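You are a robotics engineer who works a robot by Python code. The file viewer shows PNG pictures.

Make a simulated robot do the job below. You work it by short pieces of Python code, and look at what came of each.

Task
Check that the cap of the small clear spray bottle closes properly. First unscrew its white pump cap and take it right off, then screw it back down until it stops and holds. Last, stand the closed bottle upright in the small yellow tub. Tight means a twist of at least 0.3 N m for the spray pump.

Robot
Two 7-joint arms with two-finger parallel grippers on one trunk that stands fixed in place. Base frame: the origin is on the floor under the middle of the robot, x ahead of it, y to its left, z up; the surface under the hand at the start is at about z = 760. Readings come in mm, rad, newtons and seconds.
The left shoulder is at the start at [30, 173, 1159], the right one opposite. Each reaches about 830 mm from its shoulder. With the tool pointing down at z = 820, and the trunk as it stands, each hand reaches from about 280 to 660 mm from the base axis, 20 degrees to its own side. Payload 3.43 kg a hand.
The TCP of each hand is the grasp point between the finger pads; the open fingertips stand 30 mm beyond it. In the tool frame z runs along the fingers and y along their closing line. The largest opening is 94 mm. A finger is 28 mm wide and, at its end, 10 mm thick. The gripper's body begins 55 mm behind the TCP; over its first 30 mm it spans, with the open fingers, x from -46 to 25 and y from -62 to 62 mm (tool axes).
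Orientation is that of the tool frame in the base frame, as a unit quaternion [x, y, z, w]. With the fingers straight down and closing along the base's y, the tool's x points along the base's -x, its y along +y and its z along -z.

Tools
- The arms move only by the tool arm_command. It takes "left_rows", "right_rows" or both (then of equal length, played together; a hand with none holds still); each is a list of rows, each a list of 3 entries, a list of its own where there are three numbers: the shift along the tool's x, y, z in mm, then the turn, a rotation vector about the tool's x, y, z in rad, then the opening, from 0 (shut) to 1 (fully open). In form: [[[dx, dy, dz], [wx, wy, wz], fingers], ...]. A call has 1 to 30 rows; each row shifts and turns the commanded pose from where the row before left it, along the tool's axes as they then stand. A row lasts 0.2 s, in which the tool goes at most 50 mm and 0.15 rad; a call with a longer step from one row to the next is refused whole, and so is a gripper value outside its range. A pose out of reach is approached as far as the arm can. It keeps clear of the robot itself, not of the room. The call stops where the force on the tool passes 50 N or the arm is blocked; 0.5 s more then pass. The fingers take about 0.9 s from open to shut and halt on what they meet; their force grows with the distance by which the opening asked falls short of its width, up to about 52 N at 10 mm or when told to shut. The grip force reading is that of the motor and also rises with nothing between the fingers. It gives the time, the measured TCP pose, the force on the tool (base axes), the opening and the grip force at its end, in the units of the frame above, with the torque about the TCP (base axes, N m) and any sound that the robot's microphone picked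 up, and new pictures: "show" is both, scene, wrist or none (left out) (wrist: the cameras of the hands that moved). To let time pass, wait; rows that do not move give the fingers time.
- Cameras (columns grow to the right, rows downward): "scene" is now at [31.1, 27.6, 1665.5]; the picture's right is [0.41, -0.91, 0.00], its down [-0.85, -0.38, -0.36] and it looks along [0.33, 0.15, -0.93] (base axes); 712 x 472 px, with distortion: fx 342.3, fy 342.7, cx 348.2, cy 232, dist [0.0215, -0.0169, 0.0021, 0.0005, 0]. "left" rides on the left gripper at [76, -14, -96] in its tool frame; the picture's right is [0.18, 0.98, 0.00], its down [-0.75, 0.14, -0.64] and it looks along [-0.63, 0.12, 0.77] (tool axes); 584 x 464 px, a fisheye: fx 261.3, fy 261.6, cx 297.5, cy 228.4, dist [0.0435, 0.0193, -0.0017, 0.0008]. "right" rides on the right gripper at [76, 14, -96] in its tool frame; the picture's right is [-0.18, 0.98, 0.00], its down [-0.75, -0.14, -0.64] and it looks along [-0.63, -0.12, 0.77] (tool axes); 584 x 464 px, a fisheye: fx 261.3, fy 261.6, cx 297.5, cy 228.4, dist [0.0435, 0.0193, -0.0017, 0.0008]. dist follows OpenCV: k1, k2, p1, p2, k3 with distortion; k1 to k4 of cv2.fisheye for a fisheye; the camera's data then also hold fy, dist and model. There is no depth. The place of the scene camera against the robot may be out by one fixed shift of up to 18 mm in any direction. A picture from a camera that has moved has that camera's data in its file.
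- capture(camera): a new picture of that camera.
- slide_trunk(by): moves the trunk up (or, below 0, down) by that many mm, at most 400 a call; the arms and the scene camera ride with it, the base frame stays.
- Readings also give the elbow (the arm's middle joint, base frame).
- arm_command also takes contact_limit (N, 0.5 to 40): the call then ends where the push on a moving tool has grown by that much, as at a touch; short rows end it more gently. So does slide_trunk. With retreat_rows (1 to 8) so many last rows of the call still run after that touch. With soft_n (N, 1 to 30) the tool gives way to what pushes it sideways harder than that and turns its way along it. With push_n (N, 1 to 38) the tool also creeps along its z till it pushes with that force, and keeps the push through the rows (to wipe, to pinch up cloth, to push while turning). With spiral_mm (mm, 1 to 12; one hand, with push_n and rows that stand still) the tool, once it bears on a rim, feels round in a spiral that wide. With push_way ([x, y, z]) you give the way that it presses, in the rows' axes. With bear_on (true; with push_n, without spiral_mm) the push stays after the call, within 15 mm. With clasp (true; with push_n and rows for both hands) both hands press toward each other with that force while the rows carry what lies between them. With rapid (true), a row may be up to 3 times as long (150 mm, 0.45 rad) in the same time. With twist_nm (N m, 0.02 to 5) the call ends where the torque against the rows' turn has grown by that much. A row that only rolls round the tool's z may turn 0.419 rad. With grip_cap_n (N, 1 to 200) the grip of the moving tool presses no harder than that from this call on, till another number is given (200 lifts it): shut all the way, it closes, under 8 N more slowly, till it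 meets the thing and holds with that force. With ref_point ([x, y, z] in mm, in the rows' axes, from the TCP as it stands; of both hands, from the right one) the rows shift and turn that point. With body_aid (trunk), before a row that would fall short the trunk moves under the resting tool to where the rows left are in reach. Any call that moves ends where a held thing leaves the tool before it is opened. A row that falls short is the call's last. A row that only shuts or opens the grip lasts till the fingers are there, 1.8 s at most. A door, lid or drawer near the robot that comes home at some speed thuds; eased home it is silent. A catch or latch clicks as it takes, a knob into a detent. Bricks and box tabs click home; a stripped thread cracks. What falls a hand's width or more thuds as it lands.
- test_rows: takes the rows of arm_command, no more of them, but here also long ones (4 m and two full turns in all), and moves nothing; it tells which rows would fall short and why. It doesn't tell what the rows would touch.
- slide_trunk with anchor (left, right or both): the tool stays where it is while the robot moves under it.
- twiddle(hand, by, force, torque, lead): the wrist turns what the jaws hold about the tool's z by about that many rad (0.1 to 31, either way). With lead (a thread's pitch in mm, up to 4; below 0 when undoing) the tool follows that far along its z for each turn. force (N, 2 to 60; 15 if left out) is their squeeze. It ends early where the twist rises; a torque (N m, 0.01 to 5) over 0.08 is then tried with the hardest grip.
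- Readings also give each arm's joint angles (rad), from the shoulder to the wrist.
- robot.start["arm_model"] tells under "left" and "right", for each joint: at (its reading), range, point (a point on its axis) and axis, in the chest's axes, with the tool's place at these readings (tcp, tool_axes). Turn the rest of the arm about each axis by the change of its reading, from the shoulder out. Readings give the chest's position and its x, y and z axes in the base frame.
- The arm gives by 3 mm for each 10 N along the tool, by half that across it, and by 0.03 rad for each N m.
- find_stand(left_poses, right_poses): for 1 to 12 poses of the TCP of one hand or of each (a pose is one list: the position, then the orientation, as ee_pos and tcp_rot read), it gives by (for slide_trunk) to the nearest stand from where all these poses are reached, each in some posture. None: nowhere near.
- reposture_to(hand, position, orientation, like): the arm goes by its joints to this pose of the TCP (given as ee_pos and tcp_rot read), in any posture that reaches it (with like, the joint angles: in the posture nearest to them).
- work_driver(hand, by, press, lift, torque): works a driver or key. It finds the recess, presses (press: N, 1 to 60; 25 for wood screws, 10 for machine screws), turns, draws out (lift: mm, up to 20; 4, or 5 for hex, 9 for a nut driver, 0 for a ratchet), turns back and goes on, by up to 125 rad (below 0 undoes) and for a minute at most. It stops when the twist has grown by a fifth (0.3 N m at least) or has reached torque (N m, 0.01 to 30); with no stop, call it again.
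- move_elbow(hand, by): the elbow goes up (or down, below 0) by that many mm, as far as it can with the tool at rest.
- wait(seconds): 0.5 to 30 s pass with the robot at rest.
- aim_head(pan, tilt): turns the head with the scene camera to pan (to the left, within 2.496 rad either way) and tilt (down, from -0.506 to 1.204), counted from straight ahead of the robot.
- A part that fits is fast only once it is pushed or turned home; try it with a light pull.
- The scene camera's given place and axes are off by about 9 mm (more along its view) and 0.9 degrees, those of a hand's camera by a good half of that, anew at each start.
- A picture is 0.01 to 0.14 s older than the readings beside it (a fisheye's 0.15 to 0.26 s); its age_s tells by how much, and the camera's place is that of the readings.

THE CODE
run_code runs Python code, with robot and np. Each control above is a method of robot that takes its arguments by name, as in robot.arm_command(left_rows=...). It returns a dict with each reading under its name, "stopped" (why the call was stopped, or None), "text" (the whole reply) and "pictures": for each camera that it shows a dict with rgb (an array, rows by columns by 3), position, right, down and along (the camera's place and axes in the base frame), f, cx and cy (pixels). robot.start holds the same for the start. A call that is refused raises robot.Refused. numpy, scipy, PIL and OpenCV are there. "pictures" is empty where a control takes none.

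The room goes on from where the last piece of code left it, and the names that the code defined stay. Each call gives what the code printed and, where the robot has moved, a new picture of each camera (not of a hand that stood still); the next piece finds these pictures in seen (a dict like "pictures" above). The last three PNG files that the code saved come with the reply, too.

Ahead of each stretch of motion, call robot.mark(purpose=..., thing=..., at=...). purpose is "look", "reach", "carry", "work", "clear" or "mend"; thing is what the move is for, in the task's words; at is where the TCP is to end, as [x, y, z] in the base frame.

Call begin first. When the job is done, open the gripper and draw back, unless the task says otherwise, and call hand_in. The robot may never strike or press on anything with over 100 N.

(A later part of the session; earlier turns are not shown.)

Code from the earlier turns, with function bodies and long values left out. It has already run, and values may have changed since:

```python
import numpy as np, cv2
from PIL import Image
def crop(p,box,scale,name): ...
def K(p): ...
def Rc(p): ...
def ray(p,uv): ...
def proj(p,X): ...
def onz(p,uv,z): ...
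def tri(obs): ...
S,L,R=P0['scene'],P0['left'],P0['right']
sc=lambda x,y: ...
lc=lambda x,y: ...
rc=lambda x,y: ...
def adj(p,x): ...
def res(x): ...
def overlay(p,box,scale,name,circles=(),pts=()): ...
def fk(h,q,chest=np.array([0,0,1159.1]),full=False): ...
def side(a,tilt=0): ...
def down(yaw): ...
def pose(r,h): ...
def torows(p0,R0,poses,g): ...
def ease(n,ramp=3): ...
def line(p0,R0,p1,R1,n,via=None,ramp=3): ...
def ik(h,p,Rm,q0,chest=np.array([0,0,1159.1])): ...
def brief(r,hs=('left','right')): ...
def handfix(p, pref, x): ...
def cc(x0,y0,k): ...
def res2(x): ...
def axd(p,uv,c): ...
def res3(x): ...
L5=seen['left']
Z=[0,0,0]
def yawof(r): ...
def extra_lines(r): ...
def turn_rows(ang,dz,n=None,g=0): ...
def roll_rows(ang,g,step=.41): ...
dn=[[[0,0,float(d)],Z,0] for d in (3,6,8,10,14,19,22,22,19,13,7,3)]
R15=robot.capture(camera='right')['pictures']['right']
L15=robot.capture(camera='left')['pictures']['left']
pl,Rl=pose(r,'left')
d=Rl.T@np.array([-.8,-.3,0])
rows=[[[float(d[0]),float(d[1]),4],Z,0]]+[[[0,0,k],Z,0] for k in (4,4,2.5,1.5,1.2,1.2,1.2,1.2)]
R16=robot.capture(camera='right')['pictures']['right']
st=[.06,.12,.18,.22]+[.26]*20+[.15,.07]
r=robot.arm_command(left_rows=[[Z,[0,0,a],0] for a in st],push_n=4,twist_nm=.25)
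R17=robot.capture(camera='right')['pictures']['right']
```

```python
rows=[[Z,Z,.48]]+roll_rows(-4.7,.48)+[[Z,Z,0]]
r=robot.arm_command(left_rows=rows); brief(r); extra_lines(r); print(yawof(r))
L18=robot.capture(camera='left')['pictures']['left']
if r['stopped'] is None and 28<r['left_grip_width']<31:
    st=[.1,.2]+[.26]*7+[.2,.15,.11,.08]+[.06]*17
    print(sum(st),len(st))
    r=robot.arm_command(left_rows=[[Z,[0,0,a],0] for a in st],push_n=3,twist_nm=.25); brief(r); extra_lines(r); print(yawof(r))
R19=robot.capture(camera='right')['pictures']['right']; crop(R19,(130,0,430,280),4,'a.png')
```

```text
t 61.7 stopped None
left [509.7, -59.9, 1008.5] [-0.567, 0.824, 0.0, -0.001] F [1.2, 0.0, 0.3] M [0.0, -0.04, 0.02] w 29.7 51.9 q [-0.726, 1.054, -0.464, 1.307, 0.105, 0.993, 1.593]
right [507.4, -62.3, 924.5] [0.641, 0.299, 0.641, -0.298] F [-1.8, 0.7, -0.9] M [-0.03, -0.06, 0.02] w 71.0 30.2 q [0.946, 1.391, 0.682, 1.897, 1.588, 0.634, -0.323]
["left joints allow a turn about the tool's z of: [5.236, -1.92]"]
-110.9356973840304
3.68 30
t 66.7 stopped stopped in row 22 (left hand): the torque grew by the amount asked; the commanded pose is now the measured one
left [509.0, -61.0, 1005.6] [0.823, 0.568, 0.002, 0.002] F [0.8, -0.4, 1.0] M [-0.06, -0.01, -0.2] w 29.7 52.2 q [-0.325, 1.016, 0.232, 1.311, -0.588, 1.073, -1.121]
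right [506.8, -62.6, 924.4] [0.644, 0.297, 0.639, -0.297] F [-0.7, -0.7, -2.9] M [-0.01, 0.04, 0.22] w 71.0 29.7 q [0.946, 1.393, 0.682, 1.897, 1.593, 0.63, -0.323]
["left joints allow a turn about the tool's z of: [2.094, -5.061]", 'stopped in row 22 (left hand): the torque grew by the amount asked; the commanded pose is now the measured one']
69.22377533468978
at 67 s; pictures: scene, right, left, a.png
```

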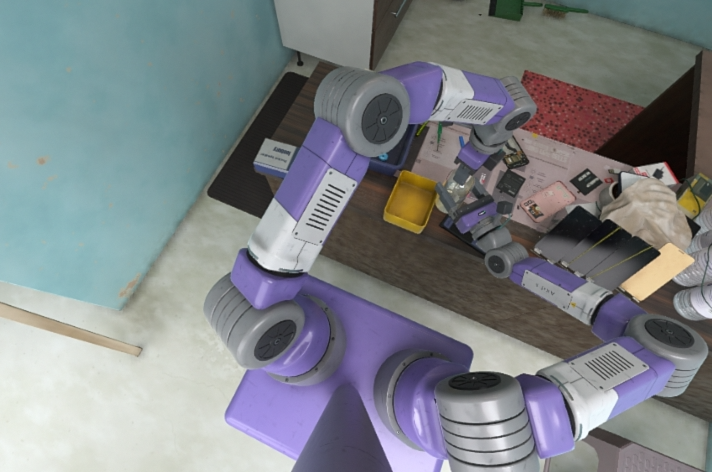

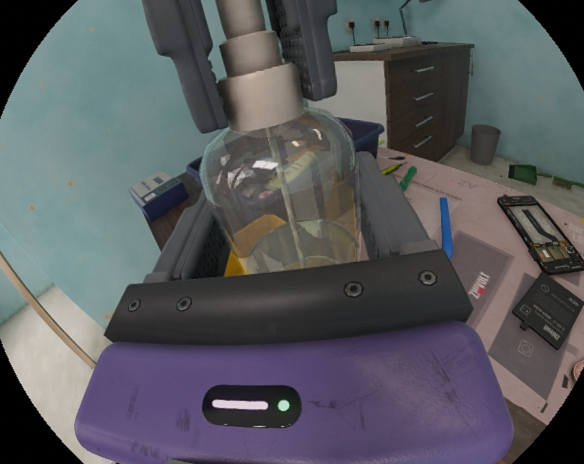

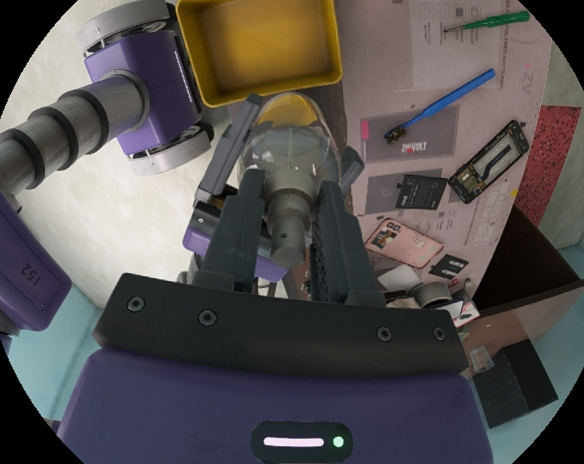

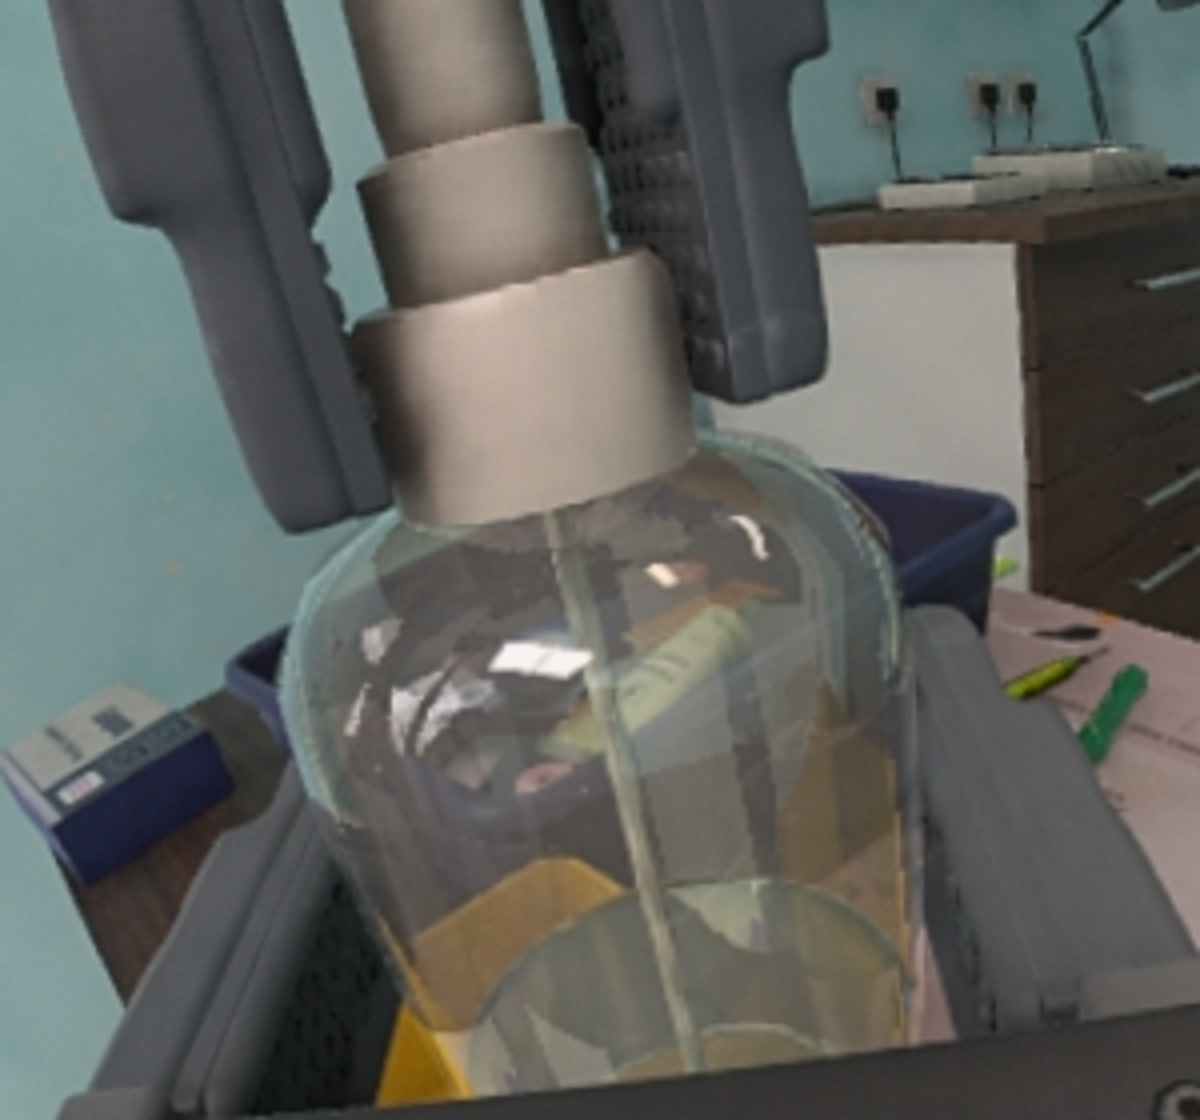

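```python
L19=seen['left']
def tq(r): return (r['left_moment'][2]-r['right_moment'][2])/2
step=.035
for k in range(6):
    r=robot.arm_command(left_rows=[[Z,[0,0,step/2],0]]*2)
    print(round(yawof(r),2),r['left_moment'],r['right_moment'],r['left_force'],r['stopped'],[l for l in r['text'].split('\n') if 'sound' in l or 'hear' in l])
    if tq(r)>=.42 or r['stopped']: break
    step=.03 if tq(r)<.3 else .02
brief(r); extra_lines(r)
L20=robot.capture(camera='left')['pictures']['left']
a=np.hstack([p['rgb'][150:280,230:350] for p in (L18,L19,L20)]); a=(255*(a/255.)**.7).astype(np.uint8)
Image.fromarray(a).resize((1440,520),Image.BICUBIC).save('a.png')
```

```text
68.14 [-0.04, -0.12, 0.3] [-0.07, -0.08, -0.31] [2.1, 0.1, 0.4] None []
67.25 [-0.03, -0.01, 0.31] [-0.05, -0.1, -0.34] [1.4, -1.0, 0.1] None []
66.01 [-0.06, -0.03, 0.34] [-0.07, -0.08, -0.32] [1.6, -1.4, 0.2] None []
64.99 [-0.04, -0.05, 0.38] [-0.08, -0.14, -0.39] [1.6, -0.9, -0.7] None []
63.75 [-0.05, -0.02, 0.43] [-0.06, -0.03, -0.41] [1.5, -1.2, 1.4] None []
t 69.9 stopped None
left [508.9, -60.9, 1005.7] [0.849, 0.528, 0.0, 0.004] F [1.5, -1.2, 1.4] M [-0.05, -0.02, 0.43] w 29.7 52.4 q [-0.312, 1.016, 0.251, 1.314, -0.606, 1.073, -1.204]
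right [507.9, -62.8, 923.9] [0.646, 0.293, 0.642, -0.291] F [-1.3, 1.3, -0.8] M [-0.06, -0.03, -0.41] w 71.0 29.6 q [0.953, 1.4, 0.691, 1.908, 1.63, 0.627, -0.368]
["left joints allow a turn about the tool's z of: [1.92, -5.061]"]
at 70 s; pictures: scene, right, left, a.png
```

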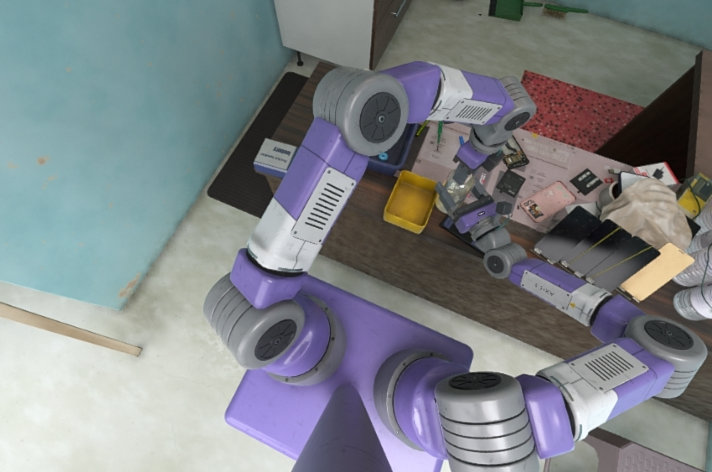

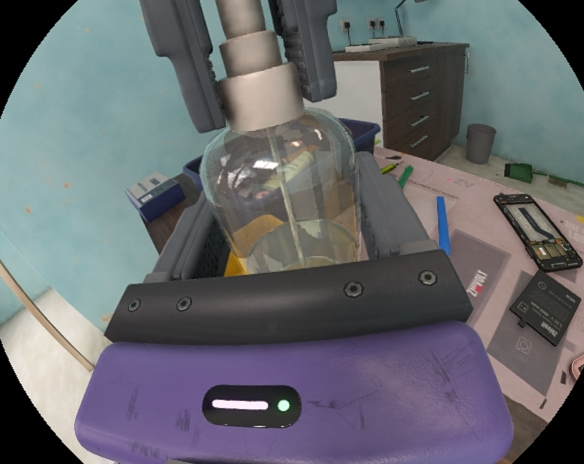

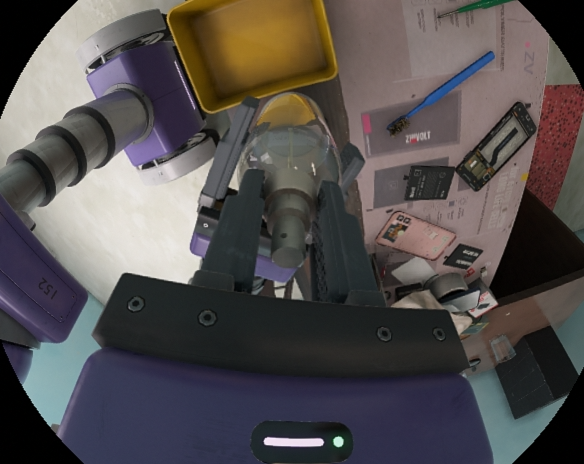

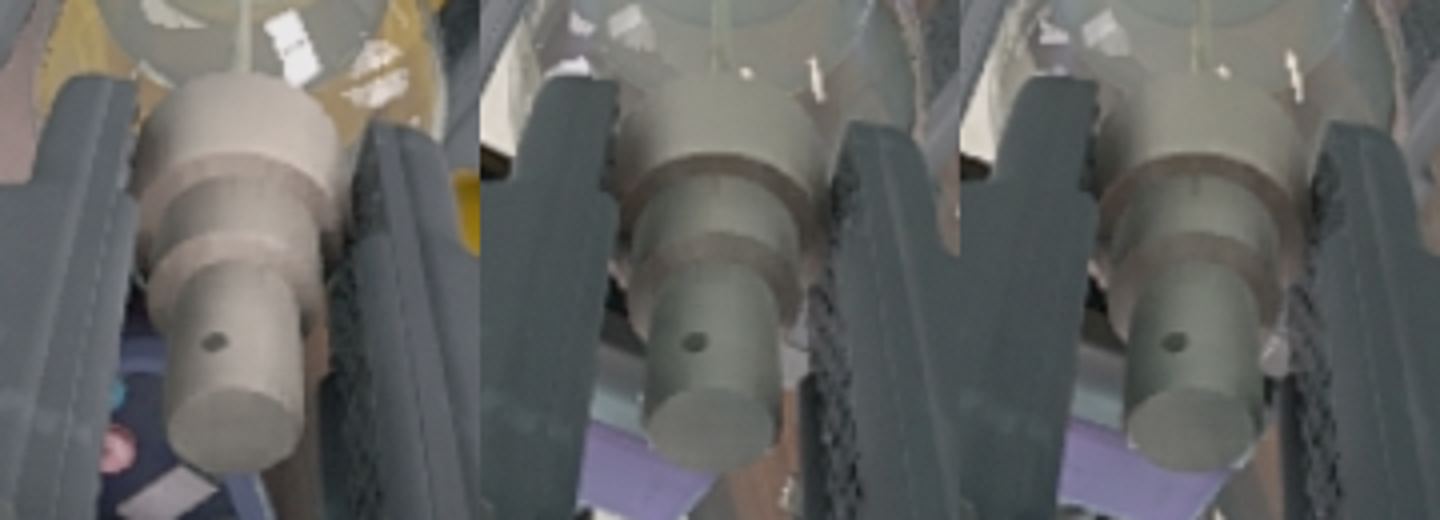

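```python
r=robot.arm_command(left_rows=[[Z,[0,0,.017],0]]*3); brief(r); extra_lines(r); print(yawof(r))
L21=robot.capture(camera='left')['pictures']['left']
crop(L5,(160,20,300,175),6,'a.png')
crop(L21,(155,0,355,130),5,'b.png')
```

```text
t 70.9 stopped None
left [509.2, -61.0, 1005.6] [0.862, 0.506, 0.001, 0.003] F [0.9, -1.3, 0.3] M [-0.05, -0.07, 0.47] w 29.7 51.9 q [-0.307, 1.019, 0.262, 1.311, -0.614, 1.08, -1.253]
right [508.1, -62.8, 923.8] [0.646, 0.291, 0.643, -0.291] F [-1.4, 1.3, -2.3] M [-0.04, -0.04, -0.5] w 71.0 29.7 q [0.953, 1.4, 0.691, 1.908, 1.635, 0.627, -0.372]
["left joints allow a turn about the tool's z of: [1.92, -5.236]"]
60.82622841785227
at 71 s; pictures: scene, right, left, a.png, b.png
```

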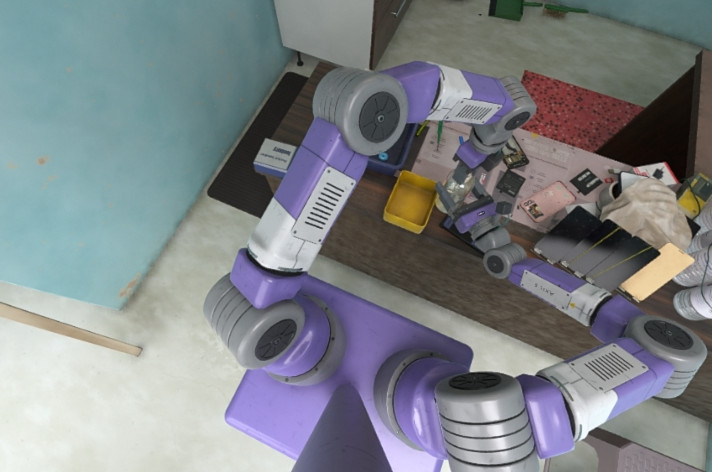

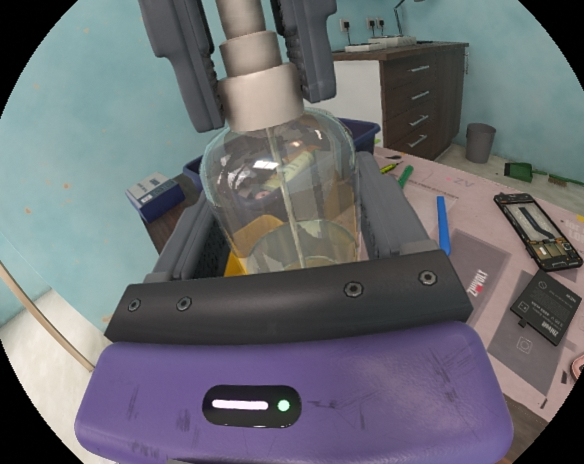

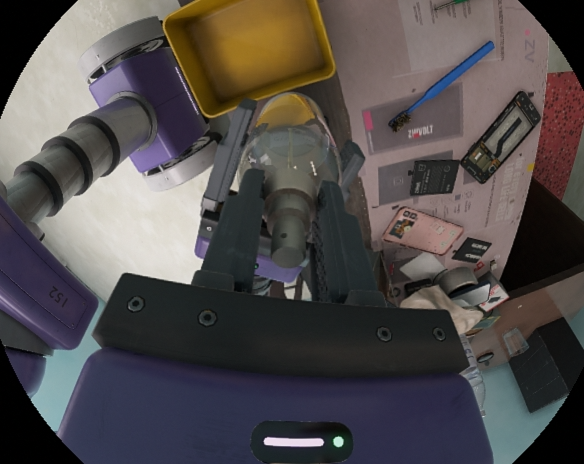

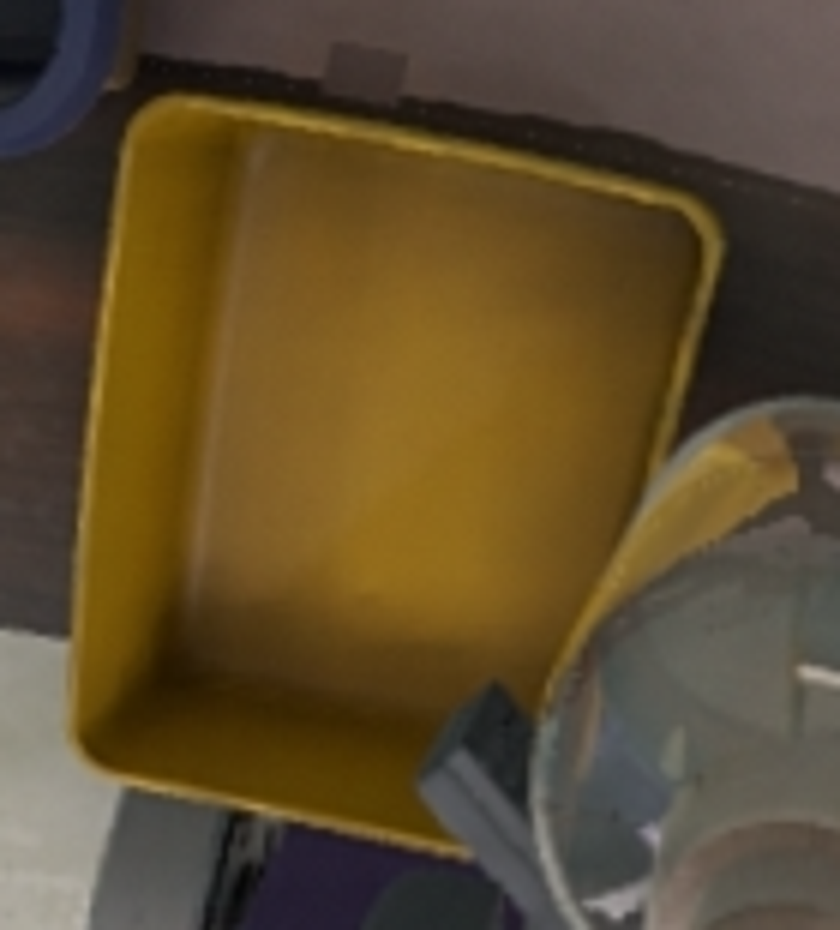

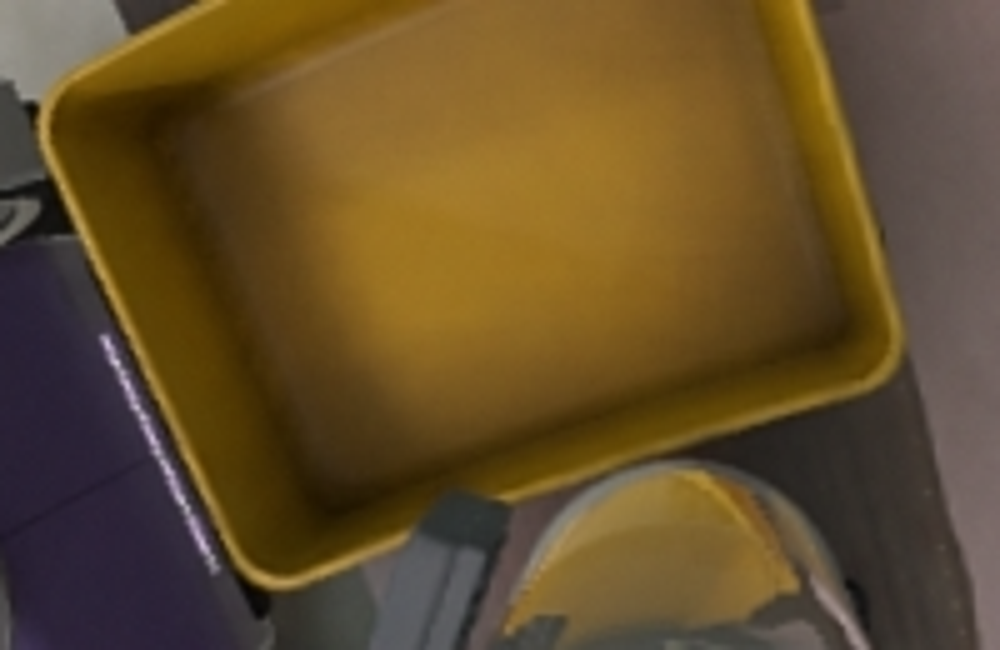

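```python
a5=cc(160,20,6); a21=cc(155,0,5)
print([onz(L5,a5(*q),820).round() for q in [(143,110),(708,213),(85,760)]],[onz(L21,a21(*q),820).round() for q in [(52,100),(265,582),(892,370)]])
pr,Rr=pose(r,'right')
end=np.array([420.,-200.,945.])
ps=line(pr,Rr,end,Rr,8,via=pr-Rr[:,2]*110,ramp=3)
rows=[[Z,Z,1]]+torows(pr,Rr,ps,1)
t=robot.test_rows(right_rows=rows)['text']; print(t)
if 'every row' in t:
    robot.mark(purpose='clear',thing='small clear spray bottle',at=[float(v) for v in end])
    r=robot.arm_command(right_rows=rows); brief(r); extra_lines(r)
```

```text
[array([562.,  91., 820.]), array([563., -21., 820.]), array([420.,  92., 820.])] [array([420.,  87., 820.]), array([416., -26., 820.]), array([558., -29., 820.])]
every row is in reach
t 73.8 stopped None
left [509.3, -59.8, 1004.2] [0.866, 0.5, 0.001, 0.001] F [-0.5, 0.0, -0.7] M [0.02, 0.04, 0.0] w 29.7 52.1 q [-0.305, 1.021, 0.264, 1.311, -0.616, 1.082, -1.265]
right [421.7, -202.3, 946.0] [0.643, 0.297, 0.64, -0.296] F [-1.0, 0.0, 0.5] M [0.0, 0.05, -0.01] w 94.0 0.1 q [1.215, 1.07, 0.522, 2.053, 1.237, 0.885, -0.01]
["right joints allow a turn about the tool's z of: [2.967, -4.887]"]
at 74 s; pictures: scene, right
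```

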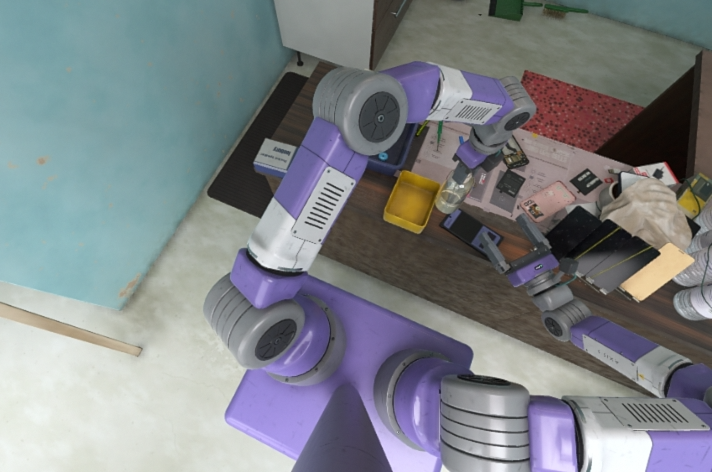

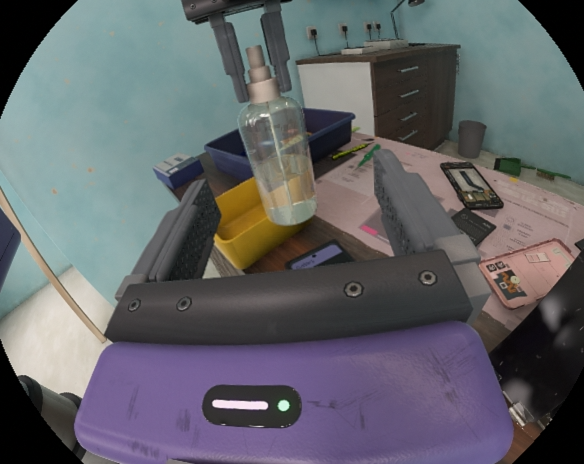

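```python
pl,Rl=pose(r,'left')
Pc=[pl,np.array([503,-25,1045.]),np.array([491,38,1060.]),np.array([492,30,947.])]
ps=[((1-u)**3*Pc[0]+3*u*(1-u)**2*Pc[1]+3*u*u*(1-u)*Pc[2]+u**3*Pc[3],Rl) for u in ease(13,4)]
print([(round(p[1]),round(p[2]-173)) for p,_ in ps])
assert all(p[2]-173>831 for p,_ in ps if p[1]<20)
rows=torows(pl,Rl,ps,0)
robot.mark(purpose='carry',thing='closed spray bottle',at=[492.,30.,936.])
r=robot.arm_command(left_rows=rows); brief(r,('left',)); extra_lines(r)
if r['stopped'] is None and r['left_force'][2]<0.5:
    r=robot.arm_command(left_rows=[[[0,0,k],Z,0] for k in [2.5,2.5,2]+[1.3]*10],contact_limit=3.5); brief(r,('left',)); extra_lines(r)
R22=robot.capture(camera='right')['pictures']['right']; crop(R22,(130,20,400,290),4,'a.png')
```

```text
[(-58, 833), (-53, 839), (-44, 846), (-32, 854), (-18, 860), (-5, 861), (7, 858), (17, 849), (25, 834), (30, 813), (31, 794), (30, 780), (30, 774)]
t 76.9 stopped None
left [492.6, 28.5, 946.8] [0.866, 0.5, 0.001, 0.001] F [-0.1, -0.2, -1.7] M [0.03, 0.02, 0.03] w 29.7 52.0 q [-0.141, 0.934, 0.199, 1.599, -0.691, 0.843, -1.3]
["left joints allow a turn about the tool's z of: [1.92, -5.585]"]
t 79.0 stopped stopped in row 8 (left hand): the force on the tool changed by as much as was asked; the commanded pose now lies on the row's line, as far along as the tool got
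left [493.0, 29.5, 937.6] [0.866, 0.5, 0.001, 0.001] F [-0.3, -0.2, -2.3] M [-0.03, 0.01, -0.01] w 29.7 52.6 q [-0.141, 0.953, 0.19, 1.599, -0.7, 0.824, -1.293]
["left joints allow a turn about the tool's z of: [1.92, -5.585]", "stopped in row 8 (left hand): the force on the tool changed by as much as was asked; the commanded pose now lies on the row's line, as far along as the tool got"]
at 79 s; pictures: scene, left, a.png
```

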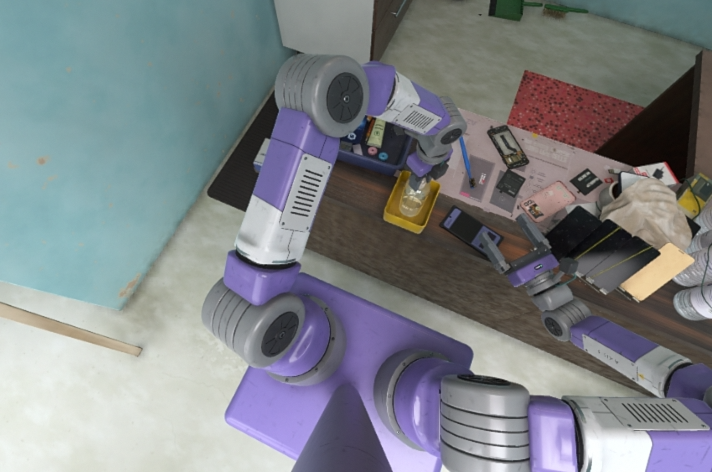

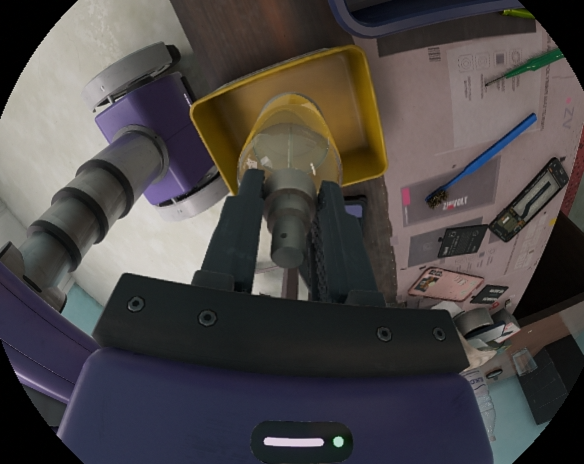

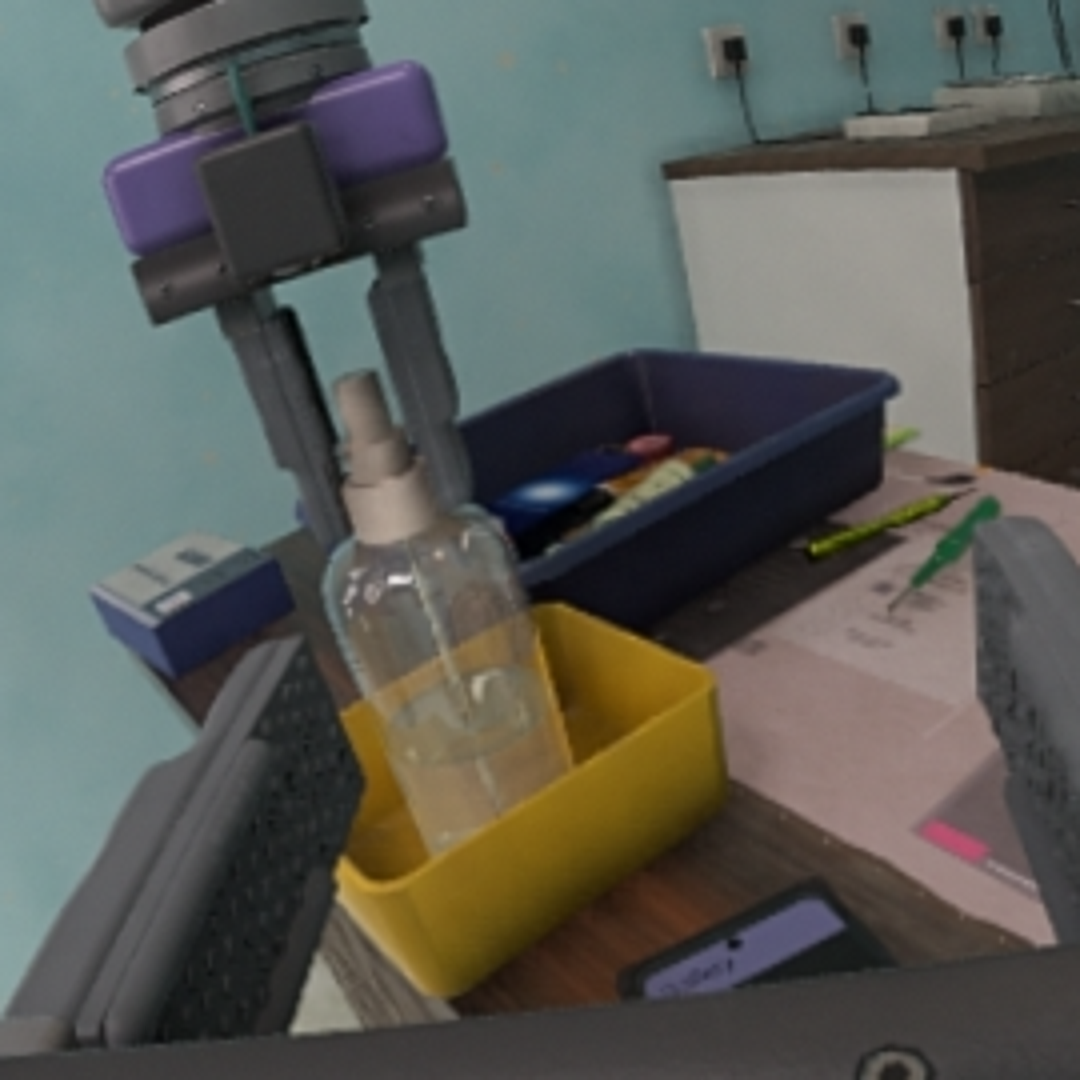

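```python
r=robot.arm_command(left_rows=[[[0,0,.8],Z,0]]*2); brief(r,('left',))
if r['left_force'][2]>-0.6:
    pl,Rl=pose(r,'left'); end=np.array([470.,130.,1100.])
    ps=line(pl,Rl,end,Rl,9,via=pl+[0,0,150],ramp=3)
    print([(round(float(np.hypot(*(p-pl)[:2]))),round(p[2]-pl[2])) for p,_ in ps])
    robot.mark(purpose='clear',thing='closed spray bottle',at=[float(v) for v in end])
    r=robot.arm_command(left_rows=[[Z,Z,.7]]+torows(pl,Rl,ps,[.8,.9]+[1]*7)); brief(r); extra_lines(r)
R23=robot.capture(camera='right')['pictures']['right']; crop(R23,(130,20,400,290),4,'a.png')
S23=robot.capture(camera='scene')['pictures']['scene']
Image.fromarray(np.hstack([p['rgb'][90:280,340:560] for p in (S,S23)])).resize((1540,665),Image.BICUBIC).save('b.png')
```

```text
t 79.5 stopped None
left [493.0, 29.2, 937.3] [0.866, 0.5, 0.001, 0.002] F [-1.4, 0.4, 2.0] M [0.06, 0.04, 0.01] w 29.7 52.2 q [-0.141, 0.955, 0.19, 1.599, -0.7, 0.824, -1.293]
[(0, 11), (2, 35), (7, 70), (18, 102), (35, 128), (56, 146), (79, 157), (96, 162), (103, 163)]
t 82.9 stopped None
left [469.2, 129.3, 1099.7] [0.866, 0.5, 0.001, 0.002] F [1.0, 0.1, 0.9] M [0.02, -0.02, -0.03] w 93.8 0.0 q [0.012, 0.513, 0.29, 1.695, -0.541, 1.103, -1.559]
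right [421.6, -201.9, 946.1] [0.643, 0.298, 0.64, -0.297] F [0.6, -0.7, 0.4] M [-0.02, 0.02, 0.0] w 94.0 0.0 q [1.215, 1.072, 0.522, 2.053, 1.239, 0.885, -0.01]
["left joints allow a turn about the tool's z of: [1.571, -5.76]"]
at 83 s; pictures: scene, right, left, a.png, b.png
```

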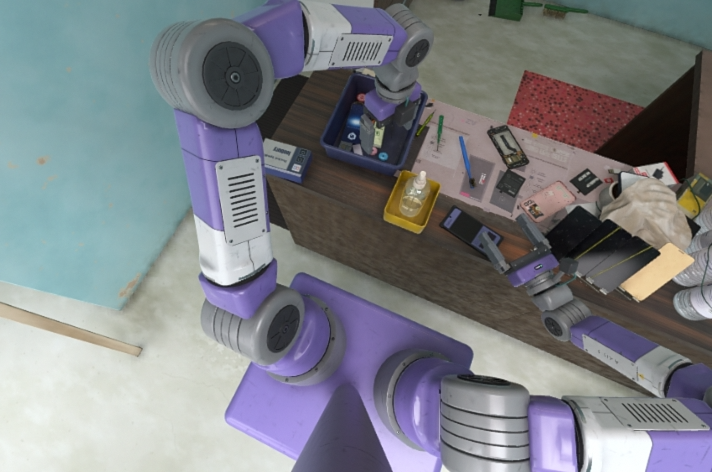

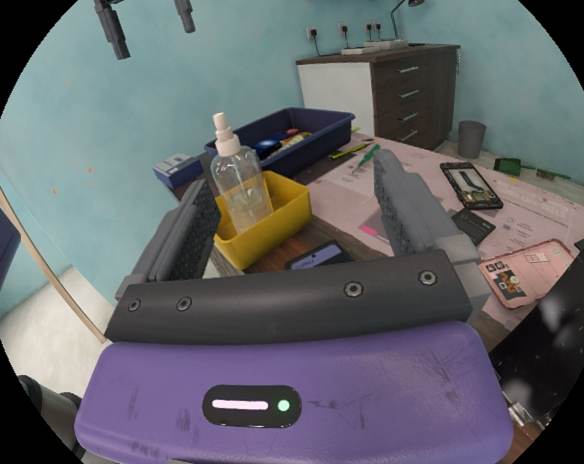

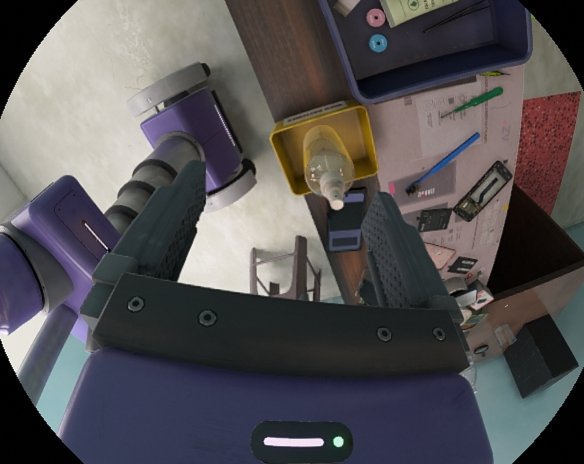

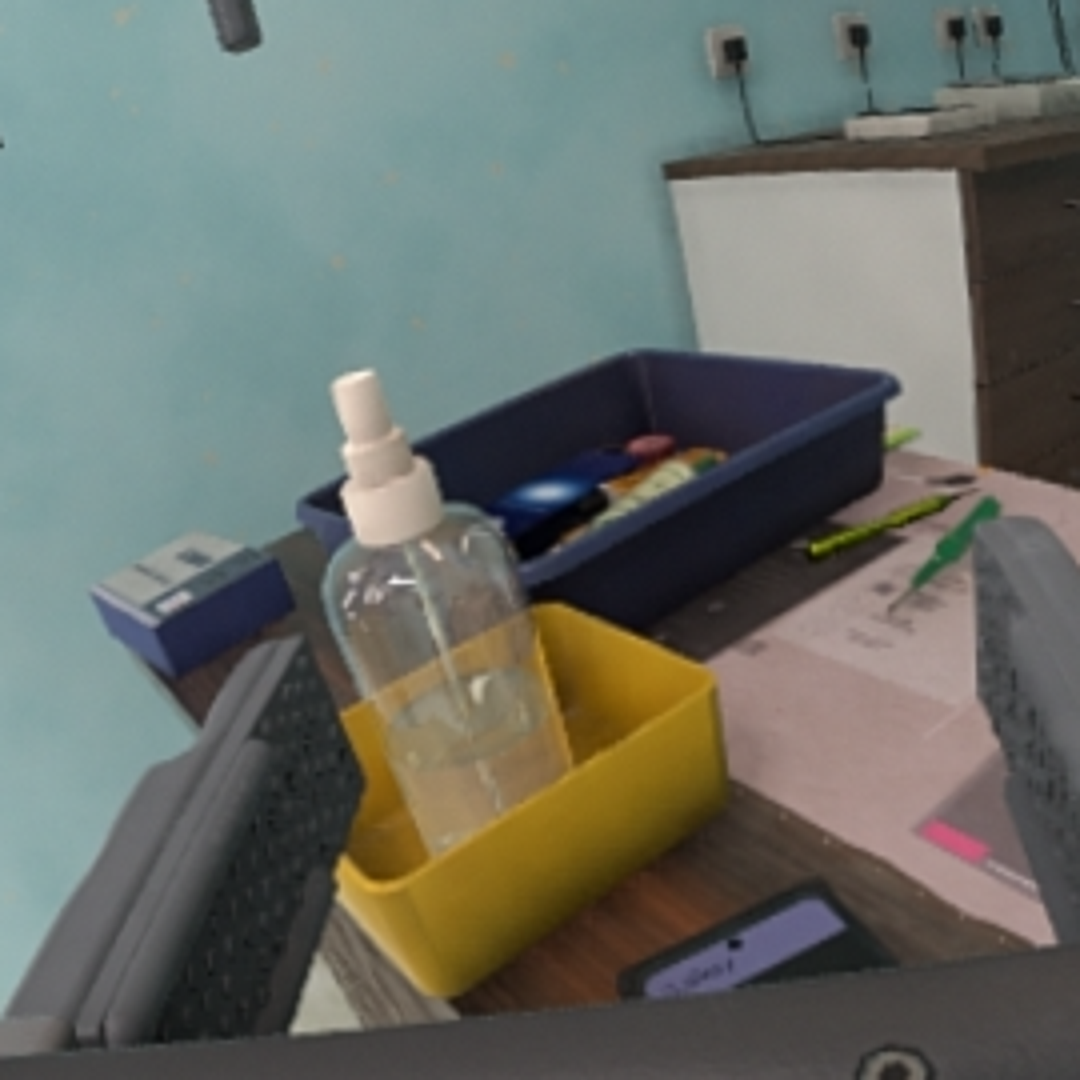

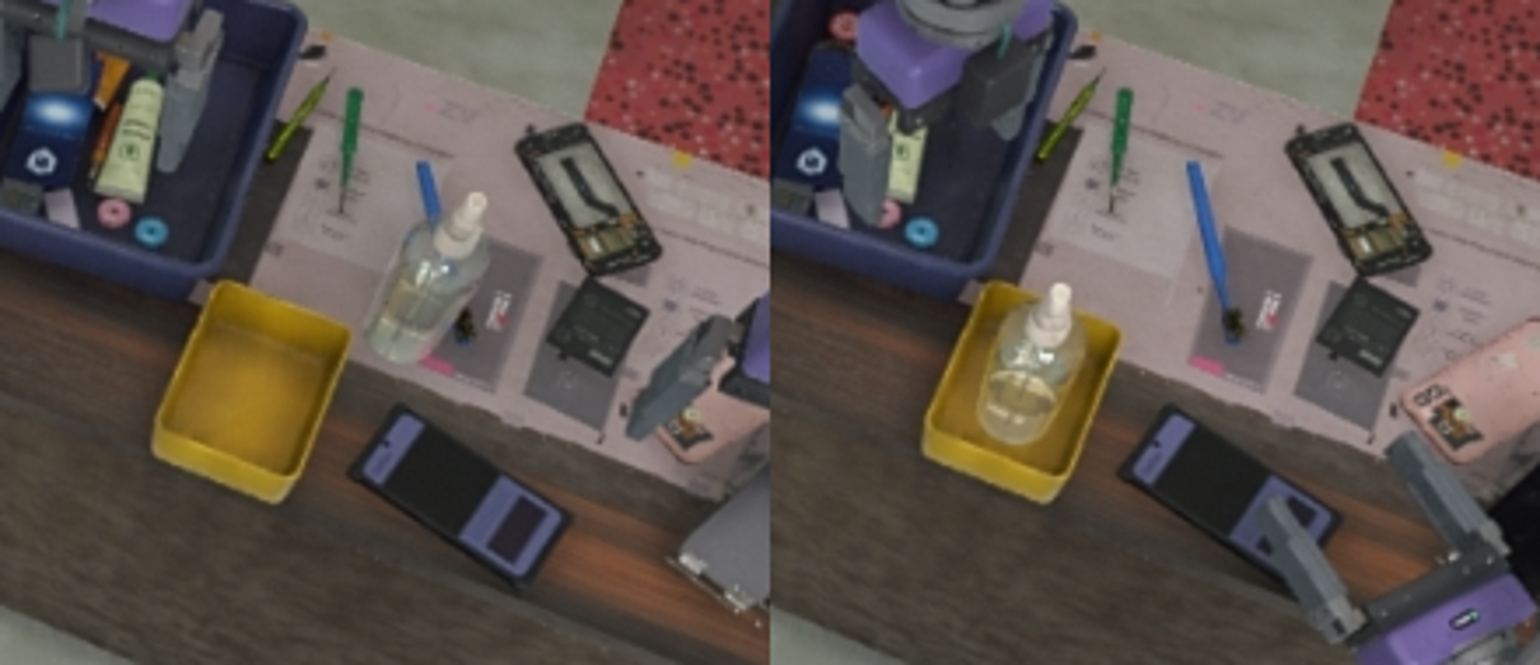

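Request:
hand_in()

```text
Handed in.
```

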